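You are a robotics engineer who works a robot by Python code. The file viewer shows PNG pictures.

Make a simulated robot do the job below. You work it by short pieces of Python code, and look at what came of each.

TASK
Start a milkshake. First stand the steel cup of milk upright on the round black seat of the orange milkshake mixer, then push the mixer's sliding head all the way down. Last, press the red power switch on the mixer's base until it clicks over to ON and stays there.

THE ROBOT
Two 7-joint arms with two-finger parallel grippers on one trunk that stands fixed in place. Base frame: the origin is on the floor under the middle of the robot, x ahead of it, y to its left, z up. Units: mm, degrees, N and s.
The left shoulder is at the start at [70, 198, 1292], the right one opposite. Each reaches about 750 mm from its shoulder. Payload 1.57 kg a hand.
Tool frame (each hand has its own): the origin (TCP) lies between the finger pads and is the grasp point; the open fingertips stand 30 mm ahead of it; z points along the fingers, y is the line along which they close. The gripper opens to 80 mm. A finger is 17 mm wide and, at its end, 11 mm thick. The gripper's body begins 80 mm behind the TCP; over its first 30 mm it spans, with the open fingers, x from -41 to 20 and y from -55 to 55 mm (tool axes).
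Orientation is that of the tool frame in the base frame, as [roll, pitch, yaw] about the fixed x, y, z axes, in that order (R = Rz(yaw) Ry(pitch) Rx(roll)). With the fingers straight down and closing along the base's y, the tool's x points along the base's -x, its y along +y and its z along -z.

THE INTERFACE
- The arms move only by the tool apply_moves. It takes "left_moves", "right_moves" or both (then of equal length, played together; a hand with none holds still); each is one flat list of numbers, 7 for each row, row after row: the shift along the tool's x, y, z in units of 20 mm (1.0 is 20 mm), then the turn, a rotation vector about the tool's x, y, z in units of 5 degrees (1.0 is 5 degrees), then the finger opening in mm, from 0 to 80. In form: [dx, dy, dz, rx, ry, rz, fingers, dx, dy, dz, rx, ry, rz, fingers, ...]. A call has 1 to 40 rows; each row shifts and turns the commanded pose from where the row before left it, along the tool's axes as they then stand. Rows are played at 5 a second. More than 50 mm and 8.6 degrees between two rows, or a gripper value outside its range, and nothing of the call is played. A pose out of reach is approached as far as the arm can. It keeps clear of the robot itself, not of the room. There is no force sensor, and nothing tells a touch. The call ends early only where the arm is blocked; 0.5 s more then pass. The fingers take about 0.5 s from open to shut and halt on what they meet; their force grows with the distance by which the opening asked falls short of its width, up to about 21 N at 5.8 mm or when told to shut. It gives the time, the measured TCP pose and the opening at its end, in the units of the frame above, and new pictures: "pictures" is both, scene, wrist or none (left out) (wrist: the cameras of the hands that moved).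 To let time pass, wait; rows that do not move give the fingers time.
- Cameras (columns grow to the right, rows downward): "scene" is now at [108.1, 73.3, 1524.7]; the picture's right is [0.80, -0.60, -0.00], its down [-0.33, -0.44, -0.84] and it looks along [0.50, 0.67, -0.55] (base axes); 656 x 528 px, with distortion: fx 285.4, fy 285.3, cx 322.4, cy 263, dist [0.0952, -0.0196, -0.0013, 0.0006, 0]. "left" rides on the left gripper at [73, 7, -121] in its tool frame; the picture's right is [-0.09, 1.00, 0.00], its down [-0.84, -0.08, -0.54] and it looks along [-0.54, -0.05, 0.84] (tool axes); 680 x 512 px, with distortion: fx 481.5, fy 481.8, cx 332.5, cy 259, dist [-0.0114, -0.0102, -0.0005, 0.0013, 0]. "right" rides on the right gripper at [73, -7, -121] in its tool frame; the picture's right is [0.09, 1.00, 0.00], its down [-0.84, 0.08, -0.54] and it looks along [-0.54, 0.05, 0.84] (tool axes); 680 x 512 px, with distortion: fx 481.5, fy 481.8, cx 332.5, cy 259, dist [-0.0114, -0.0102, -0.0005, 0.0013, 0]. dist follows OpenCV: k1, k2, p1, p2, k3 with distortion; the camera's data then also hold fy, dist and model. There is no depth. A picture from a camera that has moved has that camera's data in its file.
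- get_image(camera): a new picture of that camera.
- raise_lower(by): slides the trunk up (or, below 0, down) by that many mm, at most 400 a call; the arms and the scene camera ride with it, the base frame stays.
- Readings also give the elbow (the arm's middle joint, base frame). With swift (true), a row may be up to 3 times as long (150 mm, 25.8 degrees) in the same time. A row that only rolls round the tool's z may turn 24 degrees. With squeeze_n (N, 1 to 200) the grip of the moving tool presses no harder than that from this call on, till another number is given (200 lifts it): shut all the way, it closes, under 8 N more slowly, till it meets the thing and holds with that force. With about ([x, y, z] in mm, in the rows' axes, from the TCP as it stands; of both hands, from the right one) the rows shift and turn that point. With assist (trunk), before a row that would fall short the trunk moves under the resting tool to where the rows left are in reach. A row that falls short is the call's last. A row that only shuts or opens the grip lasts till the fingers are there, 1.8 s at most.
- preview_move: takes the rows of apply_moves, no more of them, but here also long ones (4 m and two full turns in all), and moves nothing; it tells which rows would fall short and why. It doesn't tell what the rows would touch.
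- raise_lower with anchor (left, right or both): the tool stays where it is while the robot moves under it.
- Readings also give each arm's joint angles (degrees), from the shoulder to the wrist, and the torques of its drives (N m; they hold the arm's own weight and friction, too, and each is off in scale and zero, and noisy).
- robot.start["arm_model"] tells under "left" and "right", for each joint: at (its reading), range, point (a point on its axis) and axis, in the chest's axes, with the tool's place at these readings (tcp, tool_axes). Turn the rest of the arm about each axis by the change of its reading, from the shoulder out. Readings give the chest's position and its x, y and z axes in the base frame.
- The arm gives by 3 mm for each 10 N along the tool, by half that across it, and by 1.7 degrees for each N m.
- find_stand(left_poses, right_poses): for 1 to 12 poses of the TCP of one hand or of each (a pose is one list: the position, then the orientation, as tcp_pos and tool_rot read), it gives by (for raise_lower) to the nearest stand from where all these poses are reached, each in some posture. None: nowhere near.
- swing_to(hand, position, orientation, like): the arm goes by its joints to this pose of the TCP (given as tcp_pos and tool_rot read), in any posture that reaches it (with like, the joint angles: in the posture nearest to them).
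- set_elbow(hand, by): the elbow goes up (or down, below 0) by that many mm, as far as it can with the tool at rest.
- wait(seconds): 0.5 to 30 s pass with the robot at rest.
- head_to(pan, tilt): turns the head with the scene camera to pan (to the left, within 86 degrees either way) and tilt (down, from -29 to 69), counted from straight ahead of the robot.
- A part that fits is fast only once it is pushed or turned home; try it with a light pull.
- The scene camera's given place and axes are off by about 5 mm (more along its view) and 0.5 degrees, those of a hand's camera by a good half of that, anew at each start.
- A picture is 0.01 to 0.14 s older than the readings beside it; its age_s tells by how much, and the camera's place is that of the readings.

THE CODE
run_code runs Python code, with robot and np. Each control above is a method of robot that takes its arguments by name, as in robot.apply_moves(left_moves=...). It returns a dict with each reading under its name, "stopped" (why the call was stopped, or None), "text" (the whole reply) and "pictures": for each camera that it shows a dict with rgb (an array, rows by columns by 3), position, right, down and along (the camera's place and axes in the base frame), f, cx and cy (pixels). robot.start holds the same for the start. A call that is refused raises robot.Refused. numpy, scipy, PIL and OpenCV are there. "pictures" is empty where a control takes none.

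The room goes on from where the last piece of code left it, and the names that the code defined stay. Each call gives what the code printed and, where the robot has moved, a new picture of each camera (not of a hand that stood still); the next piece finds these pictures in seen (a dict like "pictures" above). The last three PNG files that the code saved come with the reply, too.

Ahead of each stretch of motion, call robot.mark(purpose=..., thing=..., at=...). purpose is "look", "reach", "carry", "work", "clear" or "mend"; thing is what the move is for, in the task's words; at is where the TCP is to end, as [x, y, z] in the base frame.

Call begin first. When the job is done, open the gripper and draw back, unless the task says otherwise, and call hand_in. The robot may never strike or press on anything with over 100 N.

Request:
begin()

```text
The code runs in /workdir/runs/start0.
time: 0.0
left_tcp_pos: [295.9, 198.1, 1442.0]
left_tool_rot: [-179.9, 0.0, -180.0]
left_gripper_width: 80.2
left_joint angles: [4.9, 146.1, 27.5, 83.7, -30.0, 114.8, -159.3]
left_joint torques: [4.18, 2.68, 2.54, -4.41, 0.59, 0.08, 0.01]
left_elbow: [74.9, 328.9, 1507.8]
right_tcp_pos: [459.7, -340.5, 1338.0]
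right_tool_rot: [-179.8, 0.0, 179.9]
right_gripper_width: 80.1
right_joint angles: [-25.9, 136.4, 42.9, 77.0, 129.1, -104.2, 19.6]
right_joint torques: [12.17, 4.56, 6.08, -4.66, -0.76, -0.13, -0.05]
right_elbow: [172.5, -358.1, 1460.2]
trunk travel left (down, up): [-865.0, 75.0]
chest position: [3.2, -0.2, 1294.7]
chest axes: [[1.0, 0.0, -0.0019], [0.0, 1.0, 0.0003], [0.0019, -0.0003, 1.0]]
head pan, tilt: [53.1, 33.0]
at 0 s; pictures: scene, right, left
```

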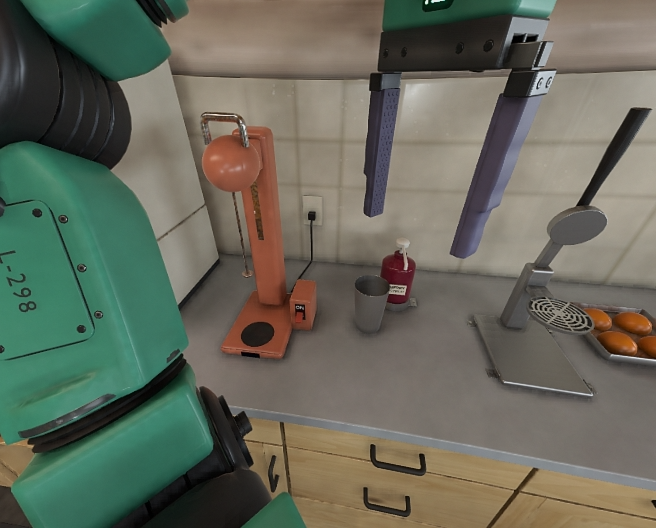

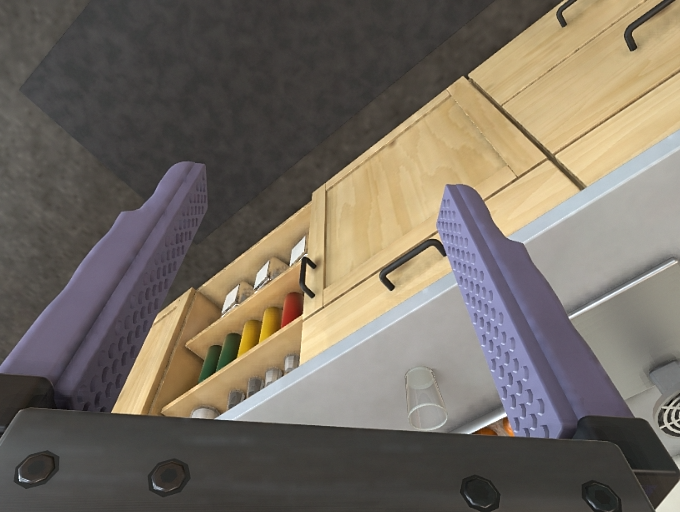

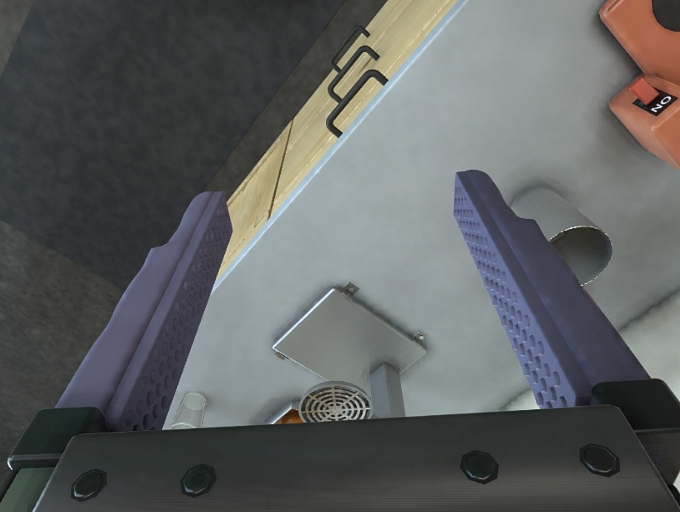

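```python
import numpy as np, cv2, json
from PIL import Image
S=robot.start
print(S.keys())
for k,v in S.items():
    if k not in('pictures',): print(k, v)
for k,p in S['pictures'].items():
    print(k,{a:(b if a!='rgb' else b.shape) for a,b in p.items()})
def crop(p,box,name,s=4,grid=True):
    im=Image.fromarray(p['rgb']).crop(box); im=im.resize((im.width*s,im.height*s),Image.BICUBIC)
    a=np.array(im).copy()
    if grid:
        step=10 if s>=6 else 20
        for x in range((box[0]//step+1)*step,box[2],step):
            X=int((x-box[0]+.5)*s); cv2.line(a,(X,0),(X,8),(255,255,0),1); cv2.putText(a,str(x),(X-12,20),0,.35,(255,255,0),1)
        for y in range((box[1]//step+1)*step,box[3],step):
            Y=int((y-box[1]+.5)*s); cv2.line(a,(0,Y),(8,Y),(255,255,0),1); cv2.putText(a,str(y),(10,Y+4),0,.35,(255,255,0),1)
    Image.fromarray(a).save(name)
crop(S['pictures']['scene'],(180,90,440,380),'a.png',4)
crop(S['pictures']['left'],(480,0,680,320),'b.png',3)
```

```text
dict_keys(['stopped', 'text', 'time', 'left_tcp_pos', 'left_tool_rot', 'left_gripper_width', 'left_joint angles', 'left_joint torques', 'left_elbow', 'right_tcp_pos', 'right_tool_rot', 'right_gripper_width', 'right_joint angles', 'right_joint torques', 'right_elbow', 'trunk travel left (down, up)', 'chest position', 'chest axes', 'head pan, tilt', 'pictures', 'arm_model'])
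stopped None
text time: 0.0
left_tcp_pos: [295.9, 198.1, 1442.0]
left_tool_rot: [-179.9, 0.0, -180.0]
left_gripper_width: 80.2
left_joint angles: [4.9, 146.1, 27.5, 83.7, -30.0, 114.8, -159.3]
left_joint torques: [4.18, 2.68, 2.54, -4.41, 0.59, 0.08, 0.01]
left_elbow: [74.9, 328.9, 1507.8]
right_tcp_pos: [459.7, -340.5, 1338.0]
right_tool_rot: [-179.8, 0.0, 179.9]
right_gripper_width: 80.1
right_joint angles: [-25.9, 136.4, 42.9, 77.0, 129.1, -104.2, 19.6]
right_joint torques: [12.17, 4.56, 6.08, -4.66, -0.76, -0.13, -0.05]
right_elbow: [172.5, -358.1, 1460.2]
trunk travel left (down, up): [-865.0, 75.0]
chest position: [3.2, -0.2, 1294.7]
chest axes: [[1.0, 0.0, -0.0019], [0.0, 1.0, 0.0003], [0.0019, -0.0003, 1.0]]
head pan, tilt: [53.1, 33.0]
time 0.0
left_tcp_pos [295.9, 198.1, 1442.0]
left_tool_rot [-179.9, 0.0, -180.0]
left_gripper_width 80.2
left_joint angles [4.9, 146.1, 27.5, 83.7, -30.0, 114.8, -159.3]
left_joint torques [4.18, 2.68, 2.54, -4.41, 0.59, 0.08, 0.01]
left_elbow [74.9, 328.9, 1507.8]
right_tcp_pos [459.7, -340.5, 1338.0]
right_tool_rot [-179.8, 0.0, 179.9]
right_gripper_width 80.1
right_joint angles [-25.9, 136.4, 42.9, 77.0, 129.1, -104.2, 19.6]
right_joint torques [12.17, 4.56, 6.08, -4.66, -0.76, -0.13, -0.05]
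right_elbow [172.5, -358.1, 1460.2]
trunk travel left (down, up) [-865.0, 75.0]
chest position [3.2, -0.2, 1294.7]
chest axes [[1.0, 0.0, -0.0019], [0.0, 1.0, 0.0003], [0.0019, -0.0003, 1.0]]
head pan, tilt [53.1, 33.0]
arm_model {'left': {'at': [4.93, 146.14, 27.48, 83.75, -29.95, 114.81, -159.32], 'range': [[-66.0, 170.0], [-23.0, 147.0], [-147.0, 147.0], [2.0, 144.0], [-164.0, 164.0], [-115.0, 115.0], [-172.0, 172.0]], 'point': [[67.6, 133.9, -3.6], [67.6, 198.7, -3.6], [62.1, 240.5, 58.4], [73.3, 327.3, 212.3], [146.1, 314.6, 272.7], [290.3, 198.8, 354.5], [290.4, 198.8, 299.5]], 'axis': [[0.0, -1.0, 0.0003], [0.9961, 0.0, 0.0878], [0.0729, -0.5573, -0.8271], [0.5031, 0.7366, -0.452], [-0.8481, 0.3202, -0.4222], [0.3529, 0.9357, 0.0007], [-0.003, 0.0004, 1.0]], 'slides': [False, False, False, False, False, False, False], 'tcp': [290.9, 198.7, 144.5], 'tool_axes': [[-1.0, -0.0002, -0.003], [-0.0002, 1.0, -0.0004], [0.003, -0.0004, -1.0]]}, 'right': {'at': [-25.88, 136.44, 42.92, 76.95, 129.14, -104.23, 19.65], 'range': [[-66.0, 170.0], [-23.0, 147.0], [-147.0, 147.0], [2.0, 144.0], [-164.0, 164.0], [-115.0, 115.0], [-172.0, 172.0]], 'point': [[67.6, -133.2, -3.5], [67.6, -198.0, -3.5], [91.2, -249.7, 45.4], [170.3, -356.4, 162.5], [256.6, -348.5, 202.2], [452.8, -339.5, 250.5], [453.0, -339.6, 195.5]], 'axis': [[0.0, -1.0, 0.0003], [-0.9006, 0.0001, 0.4347], [0.315, -0.689, 0.6528], [-0.3939, 0.5308, 0.7504], [0.9123, 0.3252, 0.2488], [0.3355, -0.9421, 0.0013], [0.0034, -0.0002, -1.0]], 'slides': [False, False, False, False, False, False, False], 'tcp': [453.5, -339.6, 40.5], 'tool_axes': [[-1.0, 0.0008, -0.0034], [0.0008, 1.0, -0.0002], [0.0034, -0.0002, -1.0]]}}
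scene {'position': array([ 108.1,   73.3, 1524.7]), 'right': array([ 0.7999, -0.6001, -0.0017]), 'down': array([-0.3286, -0.4356, -0.838 ]), 'along': array([ 0.5022,  0.6708, -0.5457]), 'f': 285.4, 'cx': 322.4, 'cy': 263.0, 'fy': 285.3, 'dist': array([ 0.0952, -0.0196, -0.0013,  0.0006,  0.    ]), 'model': 'radial', 'age_s': 0.087, 'rgb': (528, 656, 3)}
right {'position': array([ 386.1, -346.6, 1458.4]), 'right': array([-9.120e-02,  9.958e-01, -2.000e-04]), 'down': array([0.8374, 0.0768, 0.5411]), 'along': array([ 0.5389,  0.0492, -0.841 ]), 'f': 481.5, 'cx': 332.5, 'cy': 259.0, 'fy': 481.8, 'dist': array([-0.0114, -0.0102, -0.0005,  0.0013,  0.    ]), 'model': 'radial', 'age_s': 0.099, 'rgb': (512, 680, 3)}
left {'position': array([ 222.8,  204.6, 1564.4]), 'right': array([ 9.090e-02,  9.959e-01, -3.000e-04]), 'down': array([ 0.8376, -0.0762,  0.541 ]), 'along': array([ 0.5387, -0.0495, -0.841 ]), 'f': 481.5, 'cx': 332.5, 'cy': 259.0, 'fy': 481.8, 'dist': array([-0.0114, -0.0102, -0.0005,  0.0013,  0.    ]), 'model': 'radial', 'age_s': 0.091, 'rgb': (512, 680, 3)}
at 0 s; pictures: a.png, b.png
```

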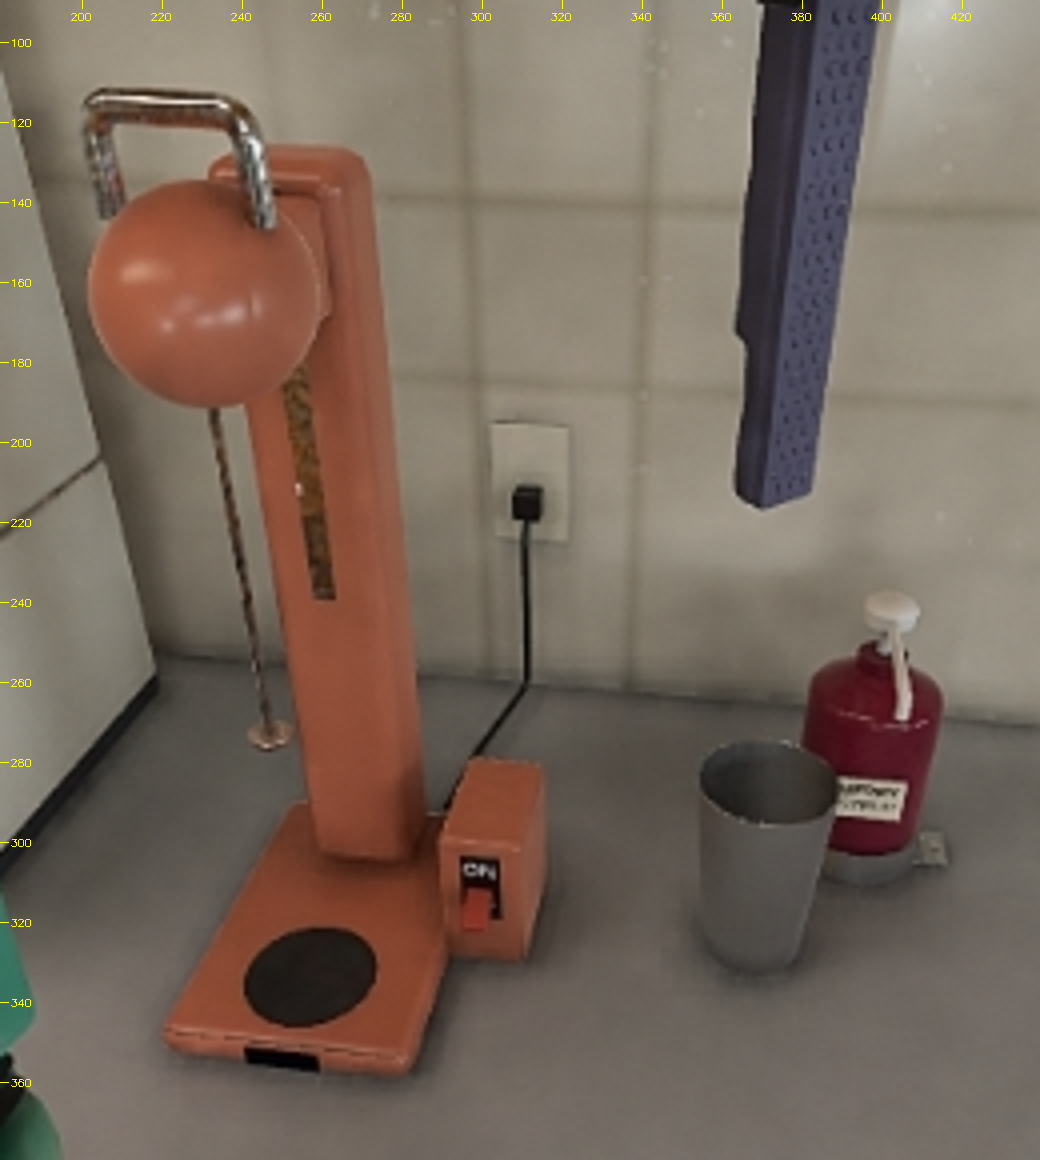

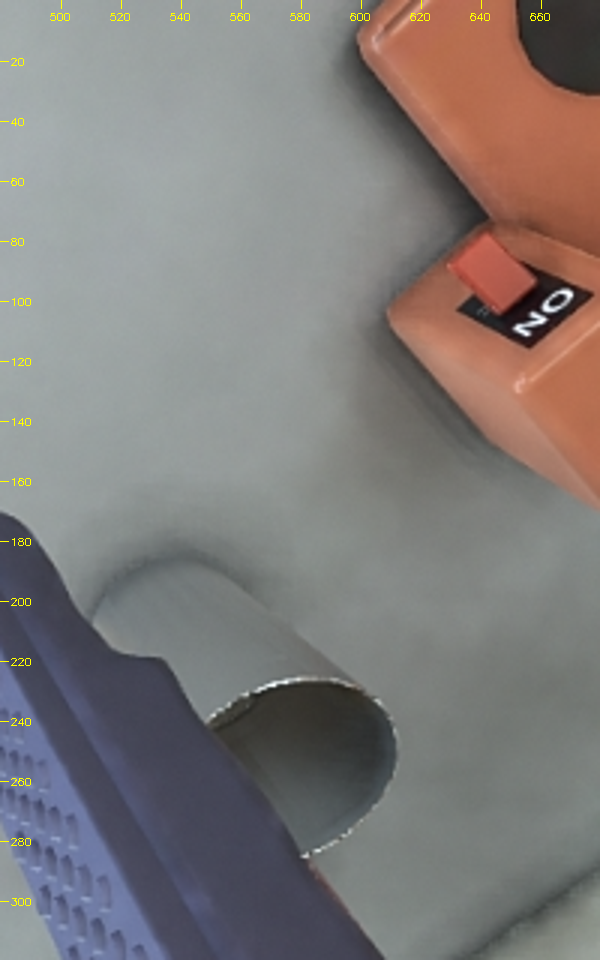

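```python
from scipy.spatial.transform import Rotation as Rot
from scipy.optimize import least_squares
np.set_printoptions(precision=1,suppress=True)
def KD(p): return np.array([[p['f'],0,p['cx']],[0,p.get('fy',p['f']),p['cy']],[0,0,1.]]), np.array(p['dist'],float)
def ray(p,u,v):
    K,D=KD(p); x,y=cv2.undistortPointsIter(np.array([[[u,v]]],float),K,D,None,None,(3,100,1e-10))[0,0]
    d=x*np.array(p['right'])+y*np.array(p['down'])+np.array(p['along']); return np.array(p['position'],float),d/np.linalg.norm(d)
def proj(p,P):
    P=np.atleast_2d(np.array(P,float))-p['position']; K,D=KD(p)
    c=np.stack([P@p['right'],P@p['down'],P@p['along']],1)
    return cv2.projectPoints(c,np.zeros(3),np.zeros(3),K,D)[0][:,0]
def onz(p,u,v,z):
    o,d=ray(p,u,v); return o+d*(z-o[2])/d[2]
def tri(*obs):
    A=np.zeros((3,3));b=np.zeros(3);rs=[ray(*o) for o in obs]
    for o,d in rs:
        M=np.eye(3)-np.outer(d,d);A+=M;b+=M@o
    X=np.linalg.solve(A,b); return X,[round(float(np.linalg.norm(np.cross(X-o,d))),1) for o,d in rs]
sc0=S['pictures']['scene']; l0=S['pictures']['left']; r0=S['pictures']['right']
print('base FR',tri((sc0,282,353.5),(l0,601,12)))
print('ON',tri((sc0,299.5,307),(l0,660.7,103)))
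print('box FR bottom',tri((sc0,311,329),(l0,609.3,104.5)))
print('box FR top',tri((sc0,309,301),(l0,653,128)))
print('press plate corners',tri((sc0,592,394),(l0,273,349)),tri((sc0,501,381),(l0,337,288)),tri((sc0,473,315),(l0,427,350)))
crop(sc0,(210,260,330,370),'a.png',8)
crop(sc0,(340,230,430,345),'b.png',8)
crop(sc0,(190,100,290,290),'c.png',6)
```

```text
base FR (array([305.4, 496.3, 970.2]), [0.9, 0.9])
ON (array([ 395.2,  553.7, 1026.5]), [1.3, 1.3])
box FR bottom (array([419.5, 541.7, 942.2]), [0.3, 0.3])
box FR top (array([ 416.6,  540.8, 1044.5]), [1.2, 1.2])
press plate corners (array([812.7,  43.7, 925.6]), [0.8, 0.8]) (array([694. , 168.7, 919.1]), [0.3, 0.3]) (array([836.6, 316.9, 931. ]), [0.9, 0.9])
at 0 s; pictures: a.png, b.png, c.png
```

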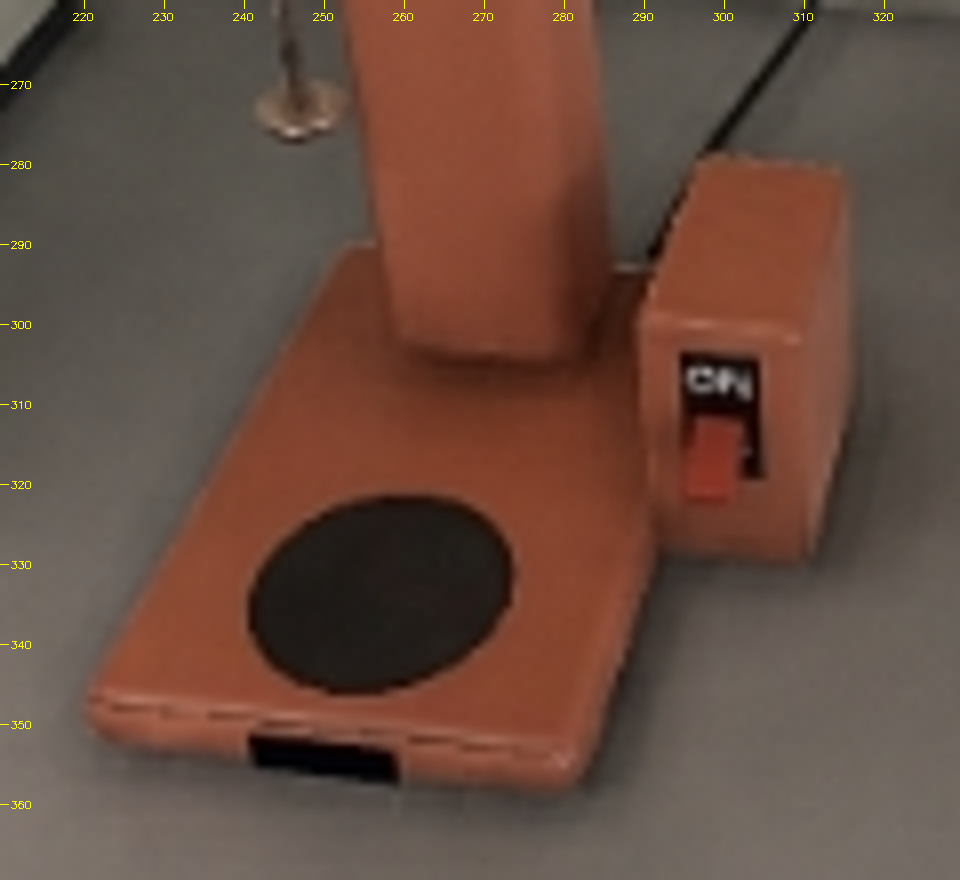

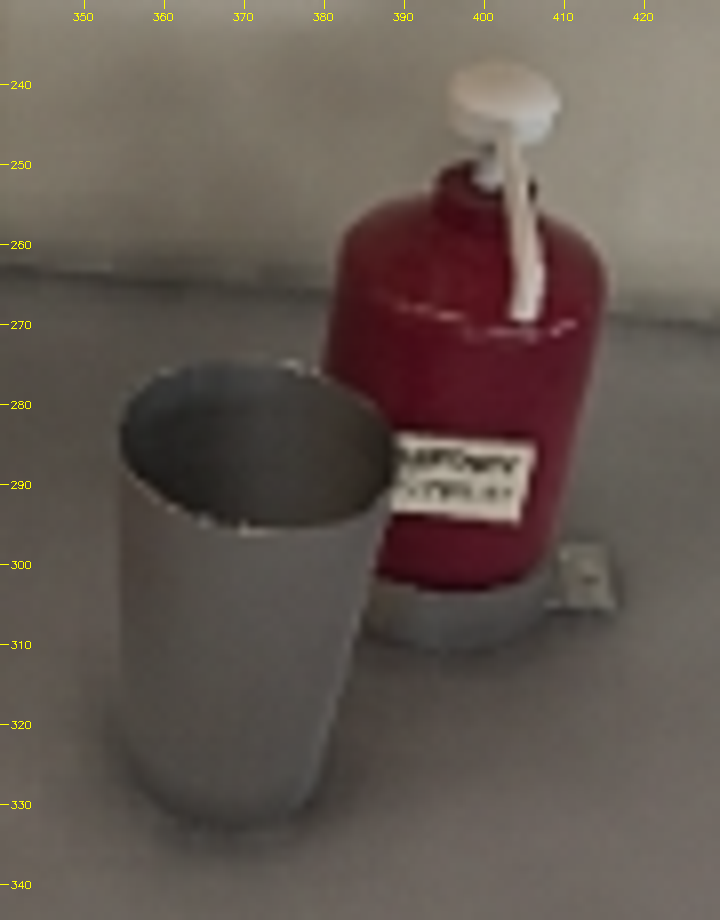

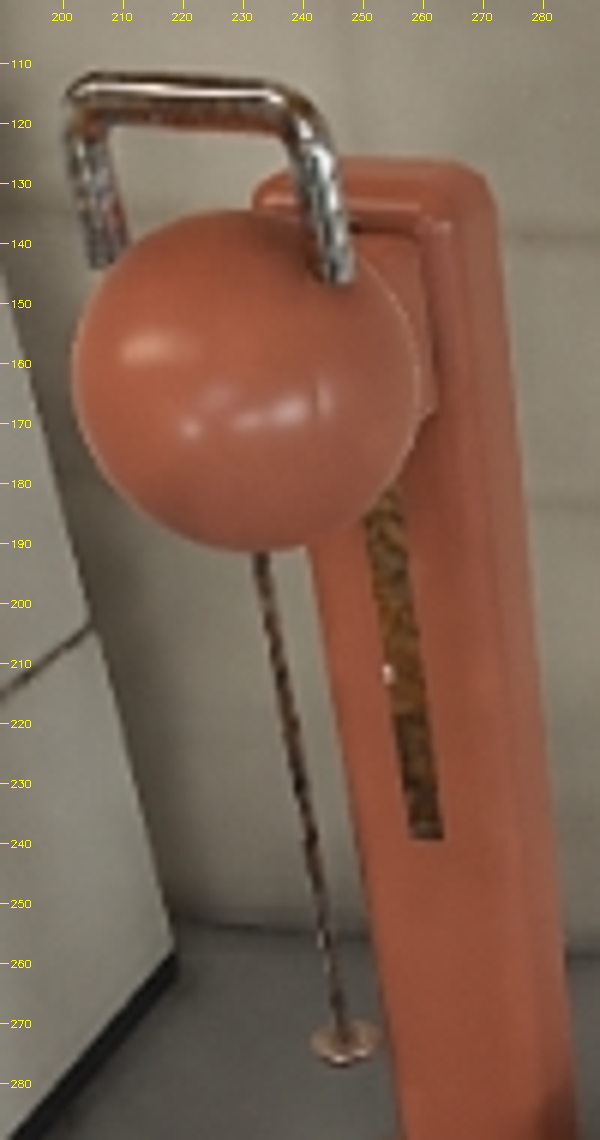

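```python
crop(sc0,(460,250,656,420),'a.png',5)
crop(l0,(250,260,460,430),'b.png',5)
crop(r0,(520,150,680,450),'c.png',4)
```

```text
at 0 s; pictures: a.png, b.png, c.png
```

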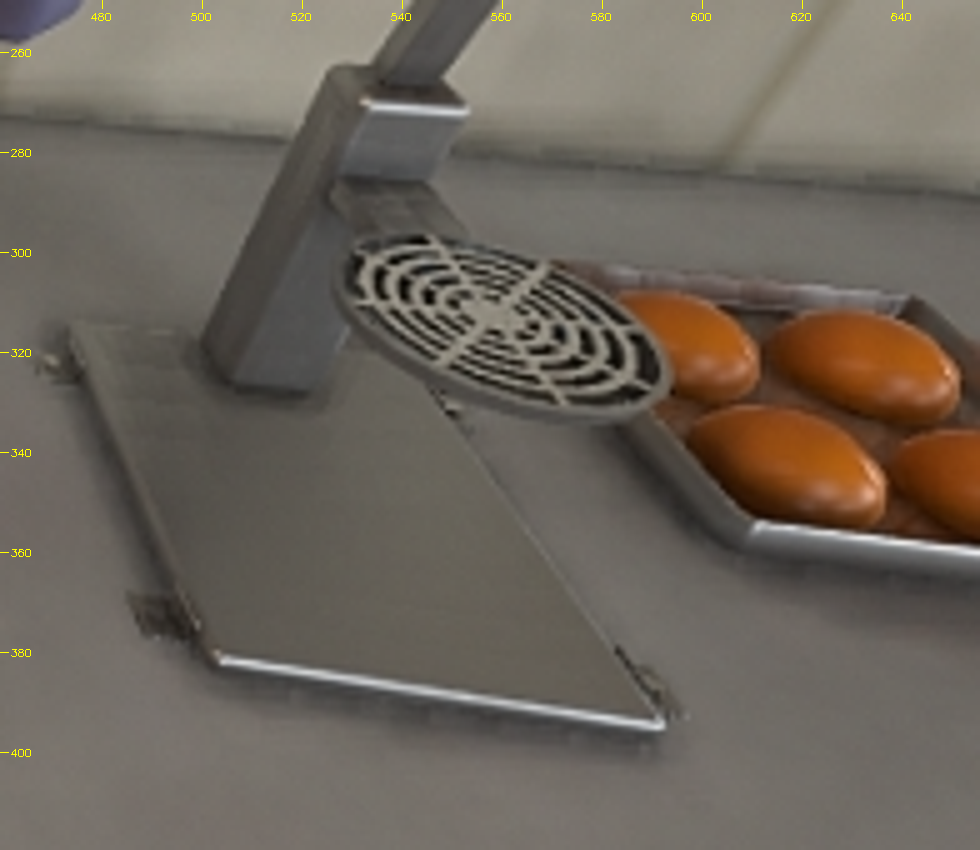

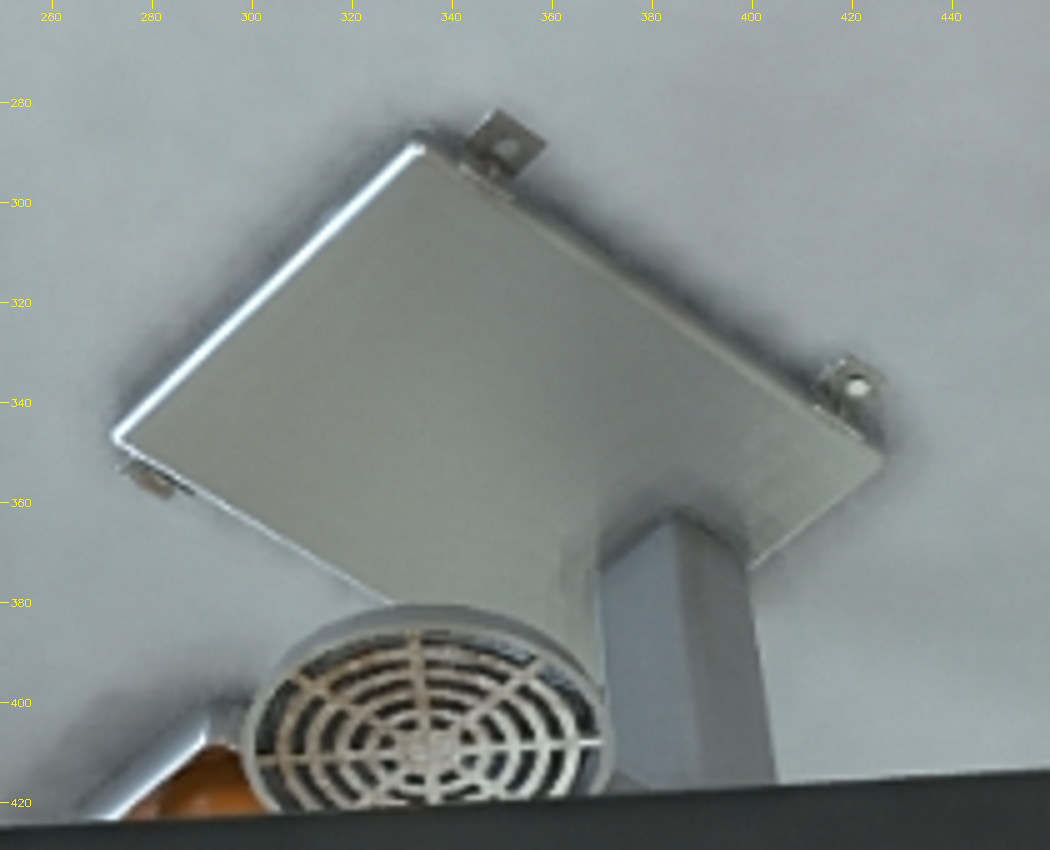

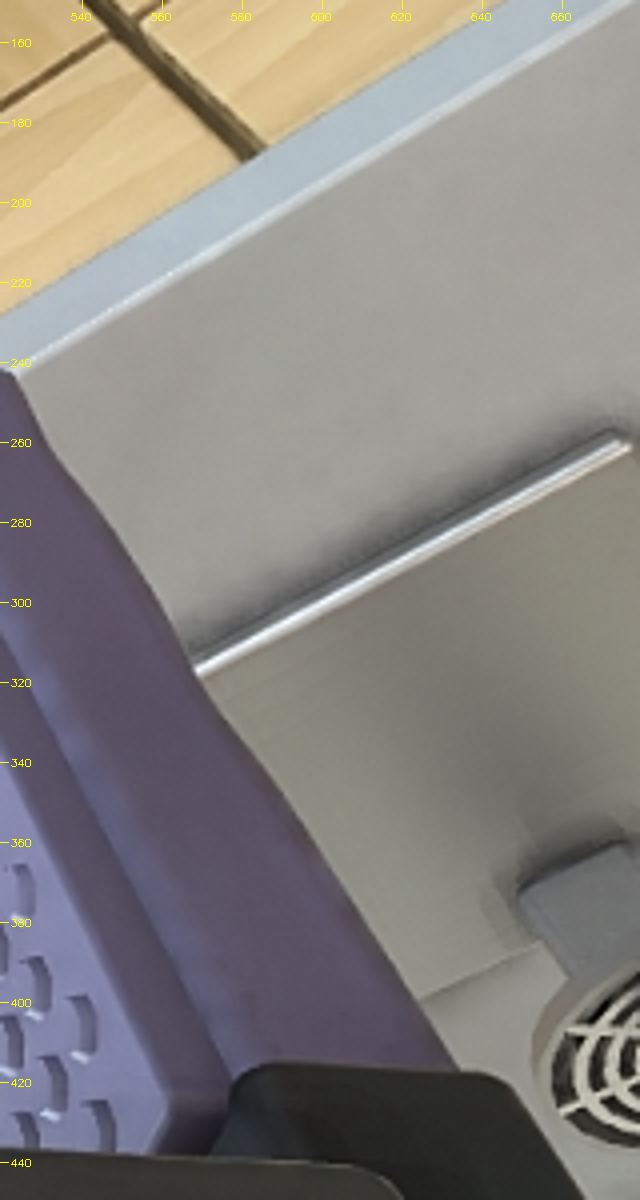

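```python
crop(sc0,(230,390,560,528),'a.png',4)
crop(l0,(210,0,480,290),'b.png',4)
crop(sc0,(340,0,570,270),'c.png',4)
```

```text
at 0 s; pictures: a.png, b.png, c.png
```

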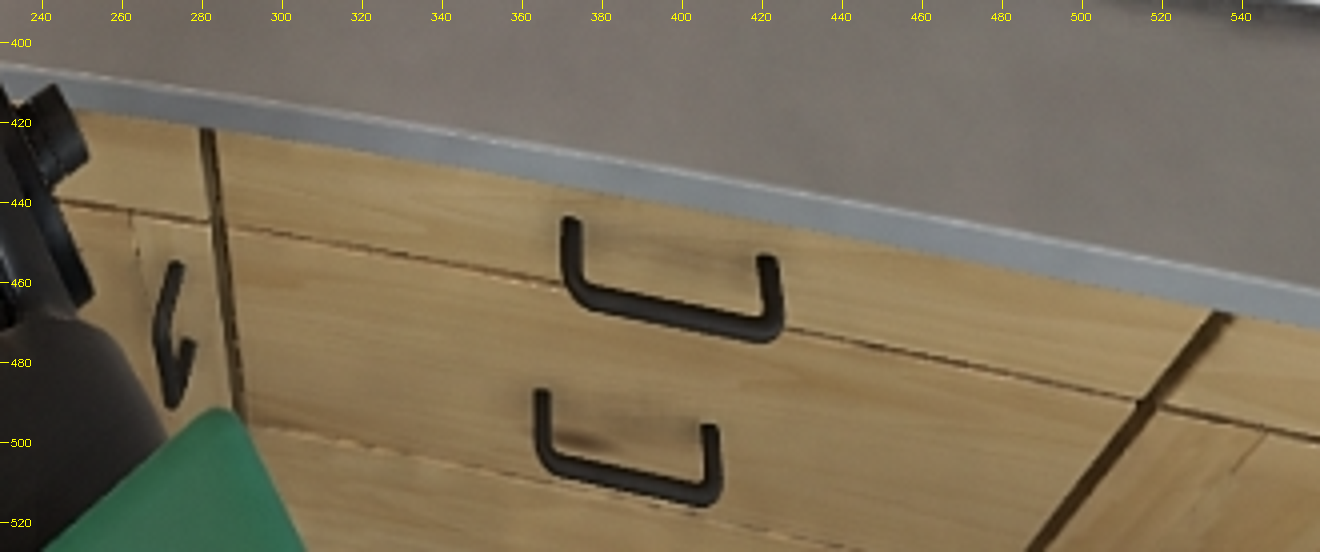

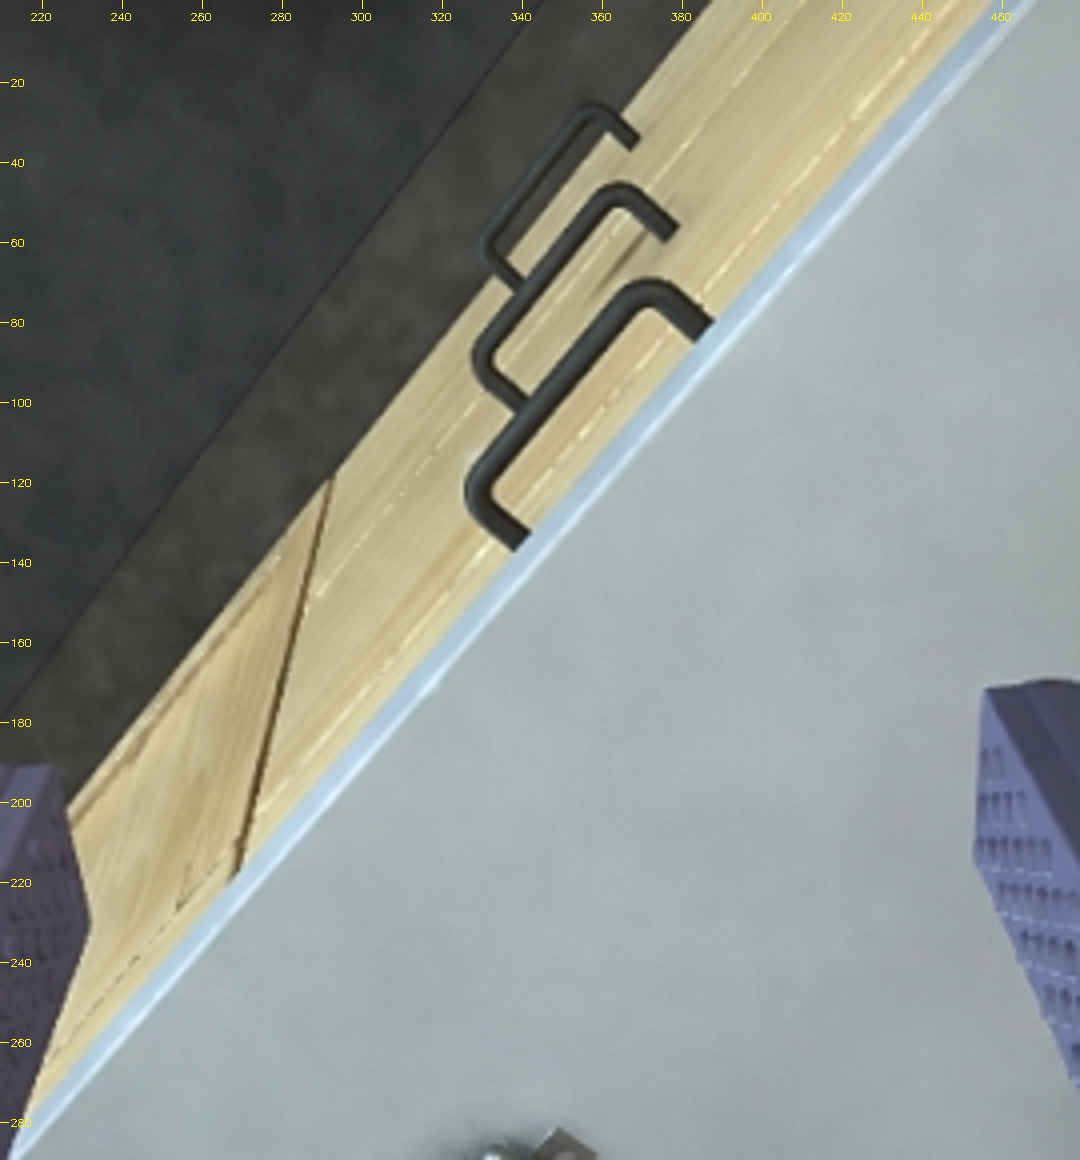

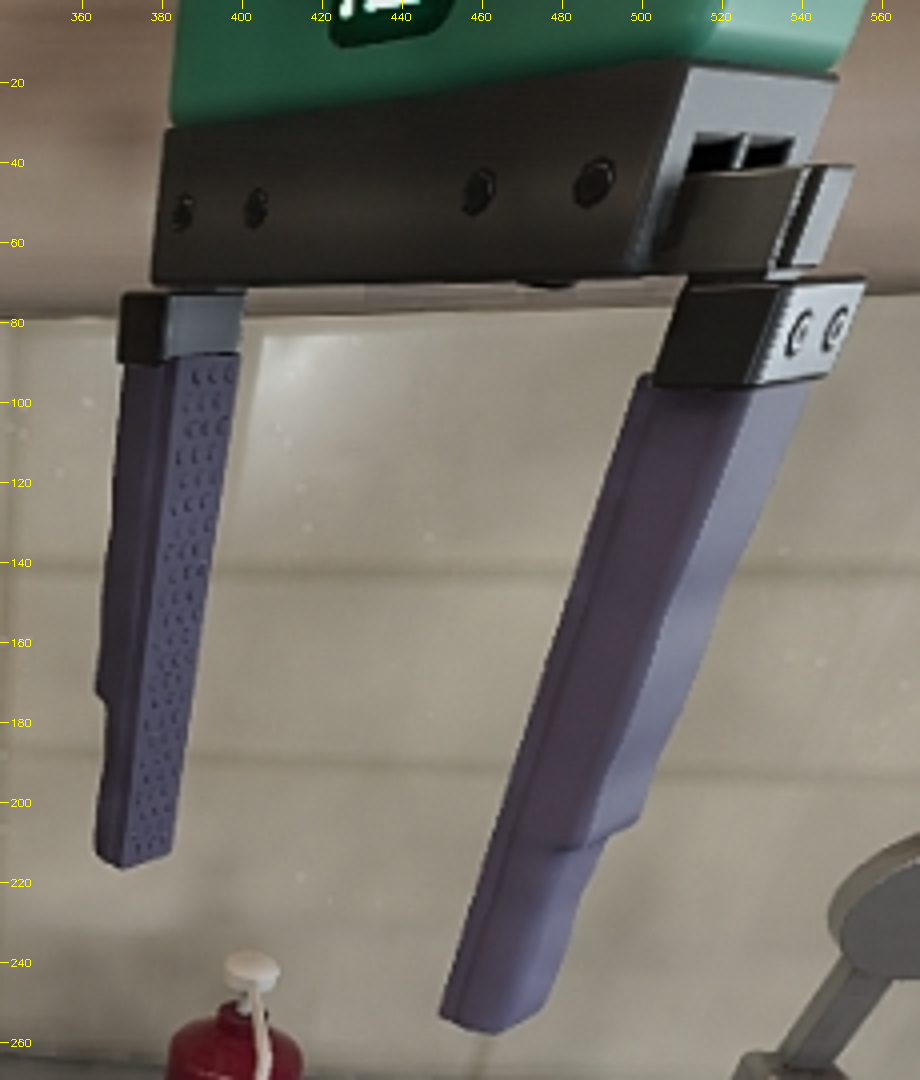

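```python
def corr(p,e):
    "e: 3 shifts (mm) and 3 turns (deg) in the camera's own axes"
    A=np.array([p['right'],p['down'],p['along']],float).T
    U,_,Vt=np.linalg.svd(A); A=U@Vt
    B=A@Rot.from_rotvec(np.radians(e[3:])).as_matrix()
    q=dict(p); q['position']=np.array(p['position'])+A@e[:3]; q['right'],q['down'],q['along']=B.T; return q
obs={'pFL':[('s',503,381),('l',334,289),('r',676.5,261)],
'pFR':[('s',592,394),('l',273,347)],
'pBL':[('s',473.5,314.5),('l',426.5,351)],
'sieve':[('s',559,312.5),('l',335,410)],
'cross':[('s',516,490.5),('r',551,155),('l',272,201.5)],
'ON':[('s',299.4,307.3),('l',660.7,103)],
'labTR':[('s',304.5,304),('l',656,115.5)],
'labTL':[('s',294.7,303.6),('l',677.5,97.5)],
'labBR':[('s',304.7,319.2),('l',632,102.7)],
'swTR':[('s',302,311.8),('l',646.5,104.3)],
'swTL':[('s',296.2,311.5),('l',658.5,93.7)],
'swBR':[('s',301.2,322.2),('l',628.7,88)],
'swBL':[('s',295.3,321.8),('l',641.5,76.5)],
'boxFRb':[('s',311,329),('l',609.3,104.5)],
'boxFRt':[('s',308.7,301.7),('l',653,128)],
'baseFR':[('s',280.5,354.5),('l',603,13)],
'screw':[('s',470,321.5),('l',421,337)],
}
edge={'s':[(230,406),(400,431.5),(560,461.5)],'l':[(467,0),(340,142),(213,287)],'r':[(678,149.5),(525,241)]}
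cams={'s':sc0,'l':l0,'r':r0}
names=list(obs)
X0=np.array([tri(*[(cams[c],u,v) for c,u,v in obs[n]])[0] for n in names])
sig={'s':np.array([3,3,6,.4,.4,.4]),'l':np.array([2,2,3,.3,.3,.3]),'r':np.array([2,2,3,.3,.3,.3])}
def res(x):
    E={c:x[6*i:6*i+6] for i,c in enumerate('slr')}; C={c:corr(cams[c],E[c]) for c in E}
    z,th,d=x[18:21]; X=x[21:].reshape(-1,3); r=[E[c]/sig[c] for c in E]
    for n,P in zip(names,X):
        for c,u,v in obs[n]: r.append((proj(C[c],P)[0]-[u,v])/0.7)
    for c in edge:
        for u,v in edge[c]:
            P=onz(C[c],u,v,z); r.append([(P[0]*np.cos(th)+P[1]*np.sin(th)-d)/2.5])
    r.append((X[[0,1],2]-X[2,2])/1); r.append([(X[names.index('screw'),2]-z-3)/2]);r.append([(X[names.index('boxFRb'),2]-z-2)/3])
    return np.concatenate(r)
f=least_squares(res,np.r_[np.zeros(18),925,.8,450,X0.ravel()])
print(f.cost, f.x[:18].reshape(3,6).round(2), f.x[18],np.degrees(f.x[19]),f.x[20])
cov=np.linalg.inv(f.jac.T@f.jac); print('sd z',cov[18,18]**.5)
for n,P in zip(names,f.x[21:].reshape(-1,3)): print(n,P)
Es,El=f.x[:6],f.x[6:12]; ZC=f.x[18]
```

```text
14.91568155375909 [[ 0.7  2.7  0.6 -0.3  0.1  0.1]
 [ 0.3 -0.5 -0.9 -0.1  0.  -0. ]
 [ 0.2  1.1 -1.  -0.   0.1  0.3]] 896.7933590197172 44.3652117024528 462.10895981453405
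sd z 7.978925760810229
pFL [705.8 163.1 904.6]
pFR [829.9  38.5 904.2]
pBL [865.7 321.6 904.3]
sieve [ 828.4  153.8 1059.5]
cross [640.3  44.6 692.8]
ON [406.5 573.7 995.6]
labTR [ 416.1  562.8 1010. ]
labTL [ 398.8  585.6 1004.6]
labBR [417.6 566.2 950.7]
swTR [410.6 565.3 982.9]
swTL [399.6 577.7 980.9]
swBR [393.5 547.1 969.1]
swBL [381.7 560.1 967.6]
boxFRb [434.2 565.5 899.8]
boxFRt [ 430.9  563.4 1009.7]
baseFR [313.9 521.2 925. ]
screw [834.3 312.3 899.6]
at 0 s; pictures: none, as the robot has not moved
```

```python
sc=corr(sc0,Es); lc=corr(l0,El); ZC=899
def fitcirc(obs,z0,c0,r0,fixz=False):
    def r(x):
        z=z0 if fixz else x[3]
        out=[]
        for p,pts in obs:
            t=np.linspace(0,2*np.pi,1440); uv=proj(p,np.stack([x[0]+x[2]*np.cos(t),x[1]+x[2]*np.sin(t),0*t+z],1))
            for q in pts:
                P=onz(p,*q,z); v=P[:2]-x[:2]; e=np.linalg.norm(v)-x[2]
                out.append(np.sign(e)*np.min(np.linalg.norm(uv-q,axis=1)))
        return out
    f=least_squares(r,[*c0,r0,z0],diff_step=1e-4); return f.x,np.abs(f.fun).max()
rim_s=[(354.4,284),(358,277.5),(364,274.9),(370,274.2),(377,275.2),(385,280),(388.7,286.5),(385,293.2),(378,295.3),(370.5,295.5),(362,293.3),(356,288.5)]
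rim_l=[(550,240),(563,230.5),(583,225.7),(600,229.5),(609,238),(612,250),(607,266),(596,278),(582,285)]
print('rim',fitcirc([(sc,rim_s),(lc,rim_l)],1030,(550,470),42))
bot_s=[(355.5,324),(359,329.5),(364,332),(370,332.6),(376,330.5),(379.5,326)]
bot_l=[(511,206),(516,196),(526,189),(538,186),(550,187.5)]
print('bot',fitcirc([(sc,bot_s),(lc,bot_l)],ZC,(550,470),30,True))
seat=[(240.5,335),(245,326.3),(252,322.5),(260,321.2),(268,323.3),(273.7,331),(270.5,339),(263,344.3),(253.5,346.2),(245,343.3)]
for z in (920,925,930,935): print('seat',z,fitcirc([(sc,seat),(lc,[(652,5),(654,16),(663,27),(677,31.5)])],z,(300,600),40,True))
for n,uv in dict(FL=(221,347.5),FR=(281.5,354),BL=(253,290.5),colFL=(259,302.5),colFR=(279.5,304.5),colBR=(286,293)).items(): print(n,onz(sc,*uv,928))
print('syrup',onz(sc,396,302,ZC), 'wall',onz(sc,218.5,253,ZC),onz(sc,420,270,ZC),onz(sc,650,287,ZC),'fridge',onz(sc,218.5,260,ZC),onz(sc,181,309,ZC))
def onvert(p,u,v,xy):
    o,d=ray(p,u,v); t=(np.array(xy)-o[:2])@d[:2]/(d[:2]@d[:2]); return o+t*d
cs=fitcirc([(sc,seat)],928,(300,600),40,True)[0][:2]
for n,uv in dict(disc=(247,272.7),tip=(246.5,277),shafttop=(233,191),ball=(230.5,163),handle=(220,116),hL=(204,116),hR=(238,117)).items(): print(n,onvert(sc,*uv,cs))
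```

```text
rim (array([ 581.8,  482.8,   47. , 1047.7]), np.float64(0.7459562238884557))
bot (array([320. , 327.9, 280.8, 899. ]), np.float64(8.19397487282067))
seat 920 (array([298.9, 626.2,  45.6, 920. ]), np.float64(1.206485943681088))
seat 925 (array([297.8, 622.5,  45.2, 925. ]), np.float64(0.9409380595700391))
seat 930 (array([296.7, 618.6,  44.9, 930. ]), np.float64(0.7296873735166302))
seat 935 (array([295.7, 614.8,  44.5, 935. ]), np.float64(0.8961581341520133))
FL [201.8 633.6 928. ]
FR [314.3 520.3 928. ]
BL [368.2 798.6 928. ]
colFL [357.  732.8 928. ]
colFR [402.8 686.1 928. ]
colBR [447.4 721.9 928. ]
syrup [727.2 497.8 899. ] wall [ 377.  1146.8  899. ] [939.7 566.2 899. ] [1438.    68.2  899. ] fridge [ 357.6 1094.4  899. ] [164.  885.3 899. ]
disc [ 297.8  621.4 1130. ]
tip [ 295.1  622.4 1118.1]
shafttop [ 300.2  620.6 1326.7]
ball [ 304.9  618.9 1379.1]
handle [ 302.7  619.7 1454.9]
hL [ 278.7  627.3 1455.3]
hR [ 329.3  608.4 1453.2]
at 0 s; pictures: none, as the robot has not moved
```

```python
def enh(p,box,name,s,lo=None,hi=None,pts=None):
    a=p['rgb'][box[1]:box[3],box[0]:box[2]].astype(float)
    lo=np.percentile(a,2) if lo is None else lo; hi=np.percentile(a,98) if hi is None else hi
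    q=dict(p); q['rgb']=np.clip((p['rgb'].astype(float)-lo)/(hi-lo)*255,0,255).astype(np.uint8)
    crop(q,box,name,s)
    if pts is not None:
        im=np.array(Image.open(name)).copy()
        for u,v in pts: cv2.circle(im,(int((u-box[0]+.5)*s),int((v-box[1]+.5)*s)),1,(255,0,0),-1)
        Image.fromarray(im).save(name)
def circ(c,r,z,n=60):
    t=np.linspace(0,2*np.pi,n,endpoint=False); return np.stack([c[0]+r*np.cos(t),c[1]+r*np.sin(t),0*t+z],1)
c=(581.8,482.8)
P=np.vstack([circ(c,47,1047.7),circ(c,35,899)])
enh(sc,(340,265,400,345),'a.png',12,50,125,proj(sc,P))
enh(lc,(495,170,625,295),'b.png',7,70,170,proj(lc,P))
```

```text
at 0 s; pictures: a.png, b.png
```

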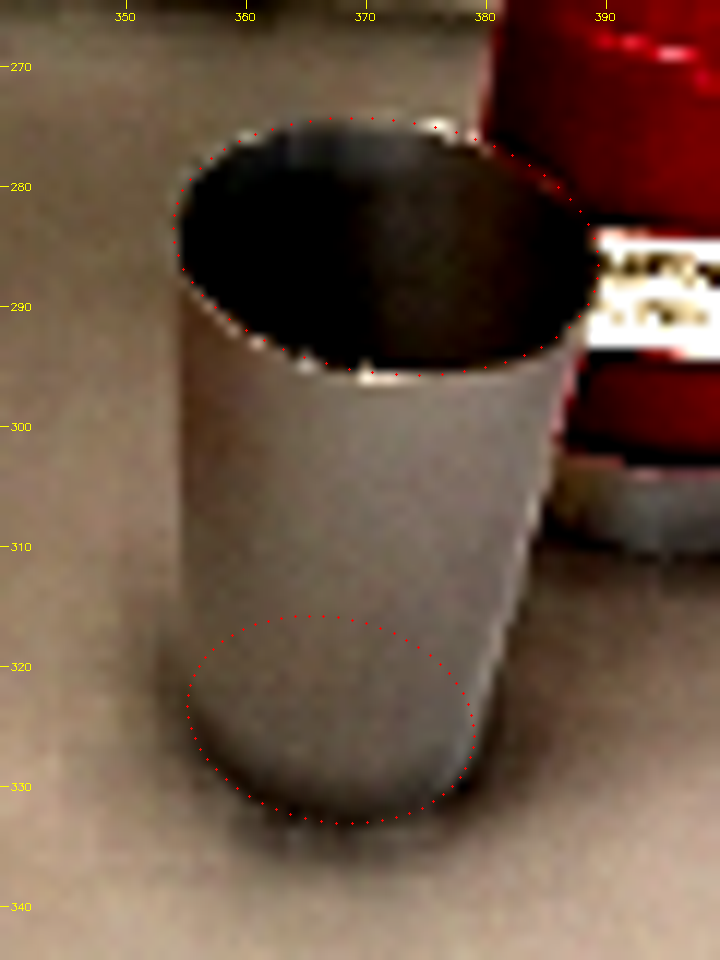

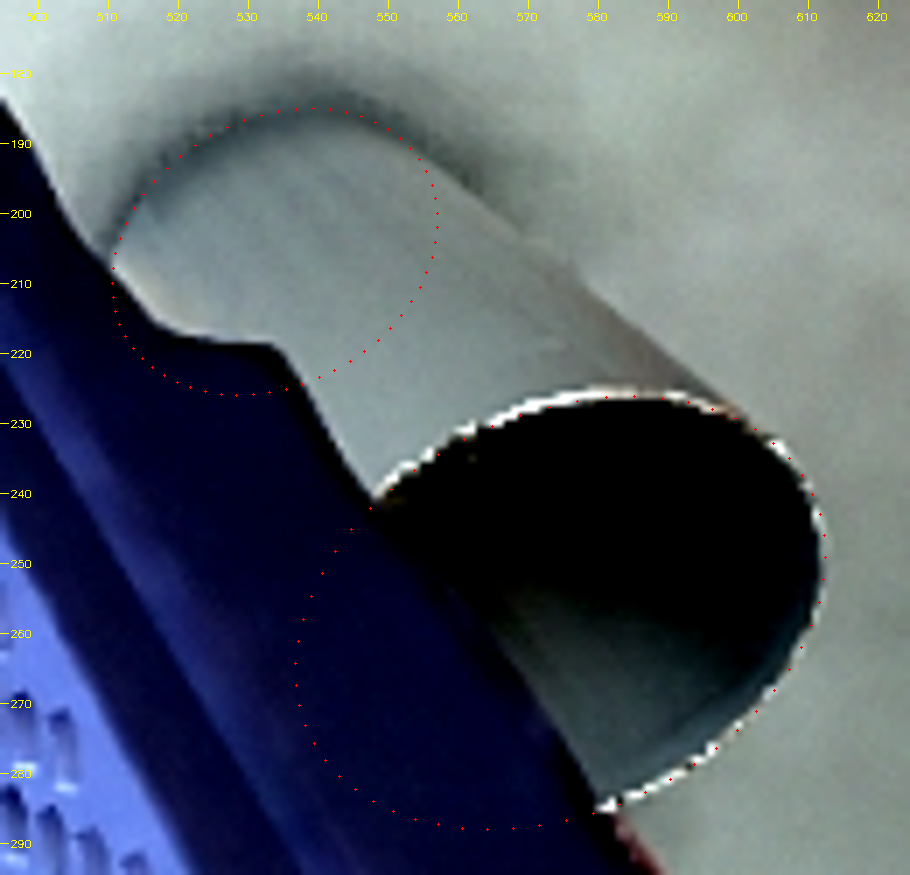

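```python
AM=S['arm_model']['left']
q_at=np.array(AM['at']); PT=np.array(AM['point']); AX=np.array(AM['axis']); AX/=np.linalg.norm(AX,axis=1)[:,None]; RG=np.array(AM['range'])
def fk(q,chest=None):
    chest=S if chest is None else chest
    R=np.eye(3); t=np.zeros(3); pts=[]
    for i in range(7):
        pts.append(R@PT[i]+t)
        Ri=Rot.from_rotvec(AX[i]*np.radians(q[i]-q_at[i])).as_matrix()
        t=t+R@(PT[i]-Ri@PT[i]); R=R@Ri
    C=np.array(chest['chest axes']).T; c=np.array(chest['chest position'])
    return C@(R@np.array(AM['tcp'])+t)+c, C@R@np.array(AM['tool_axes']).T, np.array(pts)@C.T+c
print(fk(q_at))
def Rtool(yaw,pitch,roll=0):
    y,p=np.radians([yaw,pitch]); z=np.array([np.cos(y)*np.cos(p),np.sin(y)*np.cos(p),-np.sin(p)]); x=np.array([np.cos(y)*np.sin(p),np.sin(y)*np.sin(p),np.cos(p)])
    return np.stack([x,np.cross(z,x),z],1)@Rot.from_euler('z',roll,degrees=True).as_matrix()
def rpy(R): return Rot.from_matrix(R).as_euler('xyz',degrees=True)
def Rof(e): return Rot.from_euler('xyz',e,degrees=True).as_matrix()
TH=np.radians(44.5); Aa=np.array([np.cos(TH),np.sin(TH),0]); Bb=np.array([-np.sin(TH),np.cos(TH),0]); Zz=np.array([0,0,1.])
def W(a,b,z): return a*Aa+b*Bb+z*Zz
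def AB(P): P=np.array(P,float); return np.stack([P@Aa,P@Bb,P@Zz],-1)
def ik(P,R,q0,dz=0,w=0.02):
    ch={'chest axes':S['chest axes'],'chest position':np.array(S['chest position'])+[0,0,dz]}
    def r(q):
        p,Rq,_=fk(q,ch); return np.r_[p-P,np.degrees(Rot.from_matrix(Rq@R.T).as_rotvec())*3,w*(q-q0)]
    f=least_squares(r,np.clip(q0,RG[:,0]+3,RG[:,1]-3),bounds=(RG[:,0]+2,RG[:,1]-2)); return f.x,np.linalg.norm(f.fun[:6]),fk(f.x,ch)[2]
poses={'pre':(np.array([582,483,0])-130*np.array([np.cos(.61),np.sin(.61),0])+[0,0,975],Rtool(35,15)),
'cup':(np.array([582,483,932.]),Rtool(35,15)),'mid':(W(590,100,975),Rtool(45,15)),'seat':(np.array([297,620,963.]),Rtool(55,15)),
'back':(W(540,215,975),Rtool(55,15)),
'htop':(W(646,234,1480),Rtool(55,0)),'hbot':(W(646,234,1290),Rtool(55,0)),'sw':(W(645,124,950),Rtool(45,15))}
for dz in (0,-100,-200):
    q=np.array([0,20,0,90,0,0,0.]); print('dz',dz)
    for n,(P,R) in poses.items():
        q,e,pts=ik(P,R,q,dz); print(' ',n,q,round(e,1),'elbow',AB(pts[3]),'wrist',AB(pts[5]))
print(robot.find_stand(left_poses=[[*map(float,P),*map(float,rpy(R))] for P,R in poses.values()]))
def ona(p,u,v,a):
    o,d=ray(p,u,v); return AB(o+d*(a-o@Aa)/(d@Aa))
print('slot bottom',ona(sc,260.5,239,766),'carriage',ona(sc,262,168,760),ona(sc,260,139,760),'coltop',ona(sc,262,136,768),'cab',ona(sc,340,78,1070))
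```

```text
(array([ 294.4,  198.5, 1438.7]), array([[-1., -0.,  0.],
       [-0.,  1., -0.],
       [-0., -0., -1.]]), array([[  70.8,  133.7, 1291. ],
       [  70.8,  198.5, 1291. ],
       [  65.4,  240.3, 1353.1],
       [  76.9,  327. , 1507. ],
       [ 149.8,  314.3, 1567.2],
       [ 294.2,  198.5, 1648.7],
       [ 294.2,  198.5, 1593.7]]))
dz 0
  pre [-16.   47.5 -20.5  97.9 -50.3 -53.8 -70.5] 0.0 elbow [ 297.4  235.2 1114.8] wrist [ 425.4   -8.3 1029.4]
  cup [ 17.2  38.3 -30.5  50.6 -63.6 -31.1 -54.5] 0.0 elbow [ 349.9  136.2 1102.5] wrist [553.6 -29.9 986.5]
  mid [-11.6  90.3 -60.  111.2 -35.1 -79.3 -27.9] 0.0 elbow [ 371.2  264.  1265.8] wrist [ 387.2   98.2 1029.4]
  seat [-14.4  96.1 -65.5  94.1 -30.1 -68.2  -7.9] 0.0 elbow [ 373.8  263.  1289.7] wrist [ 447.   197.1 1017.5]
  back [-18.7  99.9 -73.3 115.6 -31.6 -89.9  -6.7] 0.0 elbow [ 374.6  261.7 1304.4] wrist [ 340.6  178.  1029.4]
  htop [ 62.7 145.  -53.2 124.4  32.8 -42.6 -94.5] 0.1 elbow [ 186.7  321.3 1393.9] wrist [ 439.5  195.7 1480. ]
  hbot [ 80.2 141.  -98.3 129.3 -19.6 -45.5 -67.3] 0.0 elbow [ 190.  342. 1317.] wrist [ 439.5  195.7 1290.1]
  sw [  51.4   86.2 -122.    95.3  -34.9  -68.8  -21.1] 0.0 elbow [ 379.1  253.1 1254.4] wrist [ 442.2  122.2 1004.5]
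dz -100
  pre [-21.1  67.2 -14.9 118.8 -30.3 -65.8 -75.6] 0.0 elbow [ 340.4  262.8 1084.9] wrist [ 425.4   -8.3 1029.4]
  cup [ 12.1  50.3 -28.   78.4 -33.4 -41.6 -81.4] 0.0 elbow [ 360.9  181.3 1030.3] wrist [553.6 -29.9 986.4]
  mid [ 10.1 112.5 -76.4 131.2 -28.7 -76.5 -29. ] 0.0 elbow [ 354.4  268.2 1261.6] wrist [ 387.2   98.2 1029.4]
  seat [ 10.3 117.  -84.6 112.4 -29.2 -62.8 -11. ] 0.0 elbow [ 345.   269.  1278.8] wrist [ 447.   197.1 1017.4]
  back [  7.8 123.7 -95.3 134.3 -35.8 -81.7  -9.3] 0.0 elbow [ 333.   263.9 1305.4] wrist [ 340.6  178.  1029.5]
  htop [  50.2  145.   -31.9  109.3   58.1  -44.  -111.9] 0.1 elbow [ 201.7  297.9 1334.7] wrist [ 439.5  195.7 1479.9]
  hbot [ 75.9 142.2 -75.5 130.9   9.2 -44.9 -85.8] 0.0 elbow [ 187.9  338.2 1241.7] wrist [ 439.5  195.8 1290.1]
  sw [  57.   105.9 -113.4  114.8  -33.9  -61.4  -36.9] 0.0 elbow [ 332.3  298.4 1205.7] wrist [ 442.2  122.2 1004.5]
dz -200
  pre [-28.6  70.6   7.5 132.4 -13.3 -71.8 -90.4] 0.0 elbow [ 345.6  270.7 1007.8] wrist [ 425.4   -8.4 1029.4]
  cup [-58.  109.6  21.3  97.   -4.7 -51.7 -52.1] 0.0 elbow [ 418.4  192.5 1118.4] wrist [553.6 -29.9 986.4]
  mid [-64.   41.9  39.2 142.  -24.  -58.9 -94. ] 9.9 elbow [210.8 323.4 995.3] wrist [ 391.9   98.  1017.8]
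  seat [ -64.    35.1   53.2  126.7  -11.3  -45.4 -100.6] 0.0 elbow [185.6 323.  992.1] wrist [ 446.9  197.1 1017.4]
  back [ -64.     6.9   45.3  142.   -34.2  -34.9 -100. ] 25.8 elbow [ 73.2 276.2 965.8] wrist [346.4 185.7 994.5]
  htop [ -15.3  109.3   81.    78.    34.8  -82.4 -156. ] 0.0 elbow [ 371.9  230.7 1194.5] wrist [ 439.5  195.7 1479.9]
  hbot [ -19.6   67.6   73.8  121.    22.8  -79.6 -146.5] 0.0 elbow [ 347.   275.4 1022.1] wrist [ 439.5  195.7 1290. ]
  sw [ -30.8   23.6   33.1  131.2  -12.9  -51.1 -131.7] 0.0 elbow [202.5 239.2 887.7] wrist [ 442.2  122.3 1004.4]
solution.py:74: UserWarning: Gimbal lock detected. Setting third angle to zero since it is not possible to uniquely determine all angles.
{'stopped': None, 'text': 'by: -100.0', 'by': -100.0, 'pictures': {}}
slot bottom [ 766.   238.3 1156.4] carriage [ 760.   208.  1342.3] [ 760.   204.4 1401.5] coltop [ 768.  202. 1406.] cab [1070.    69.  1498.9]
at 0 s; pictures: scene
```

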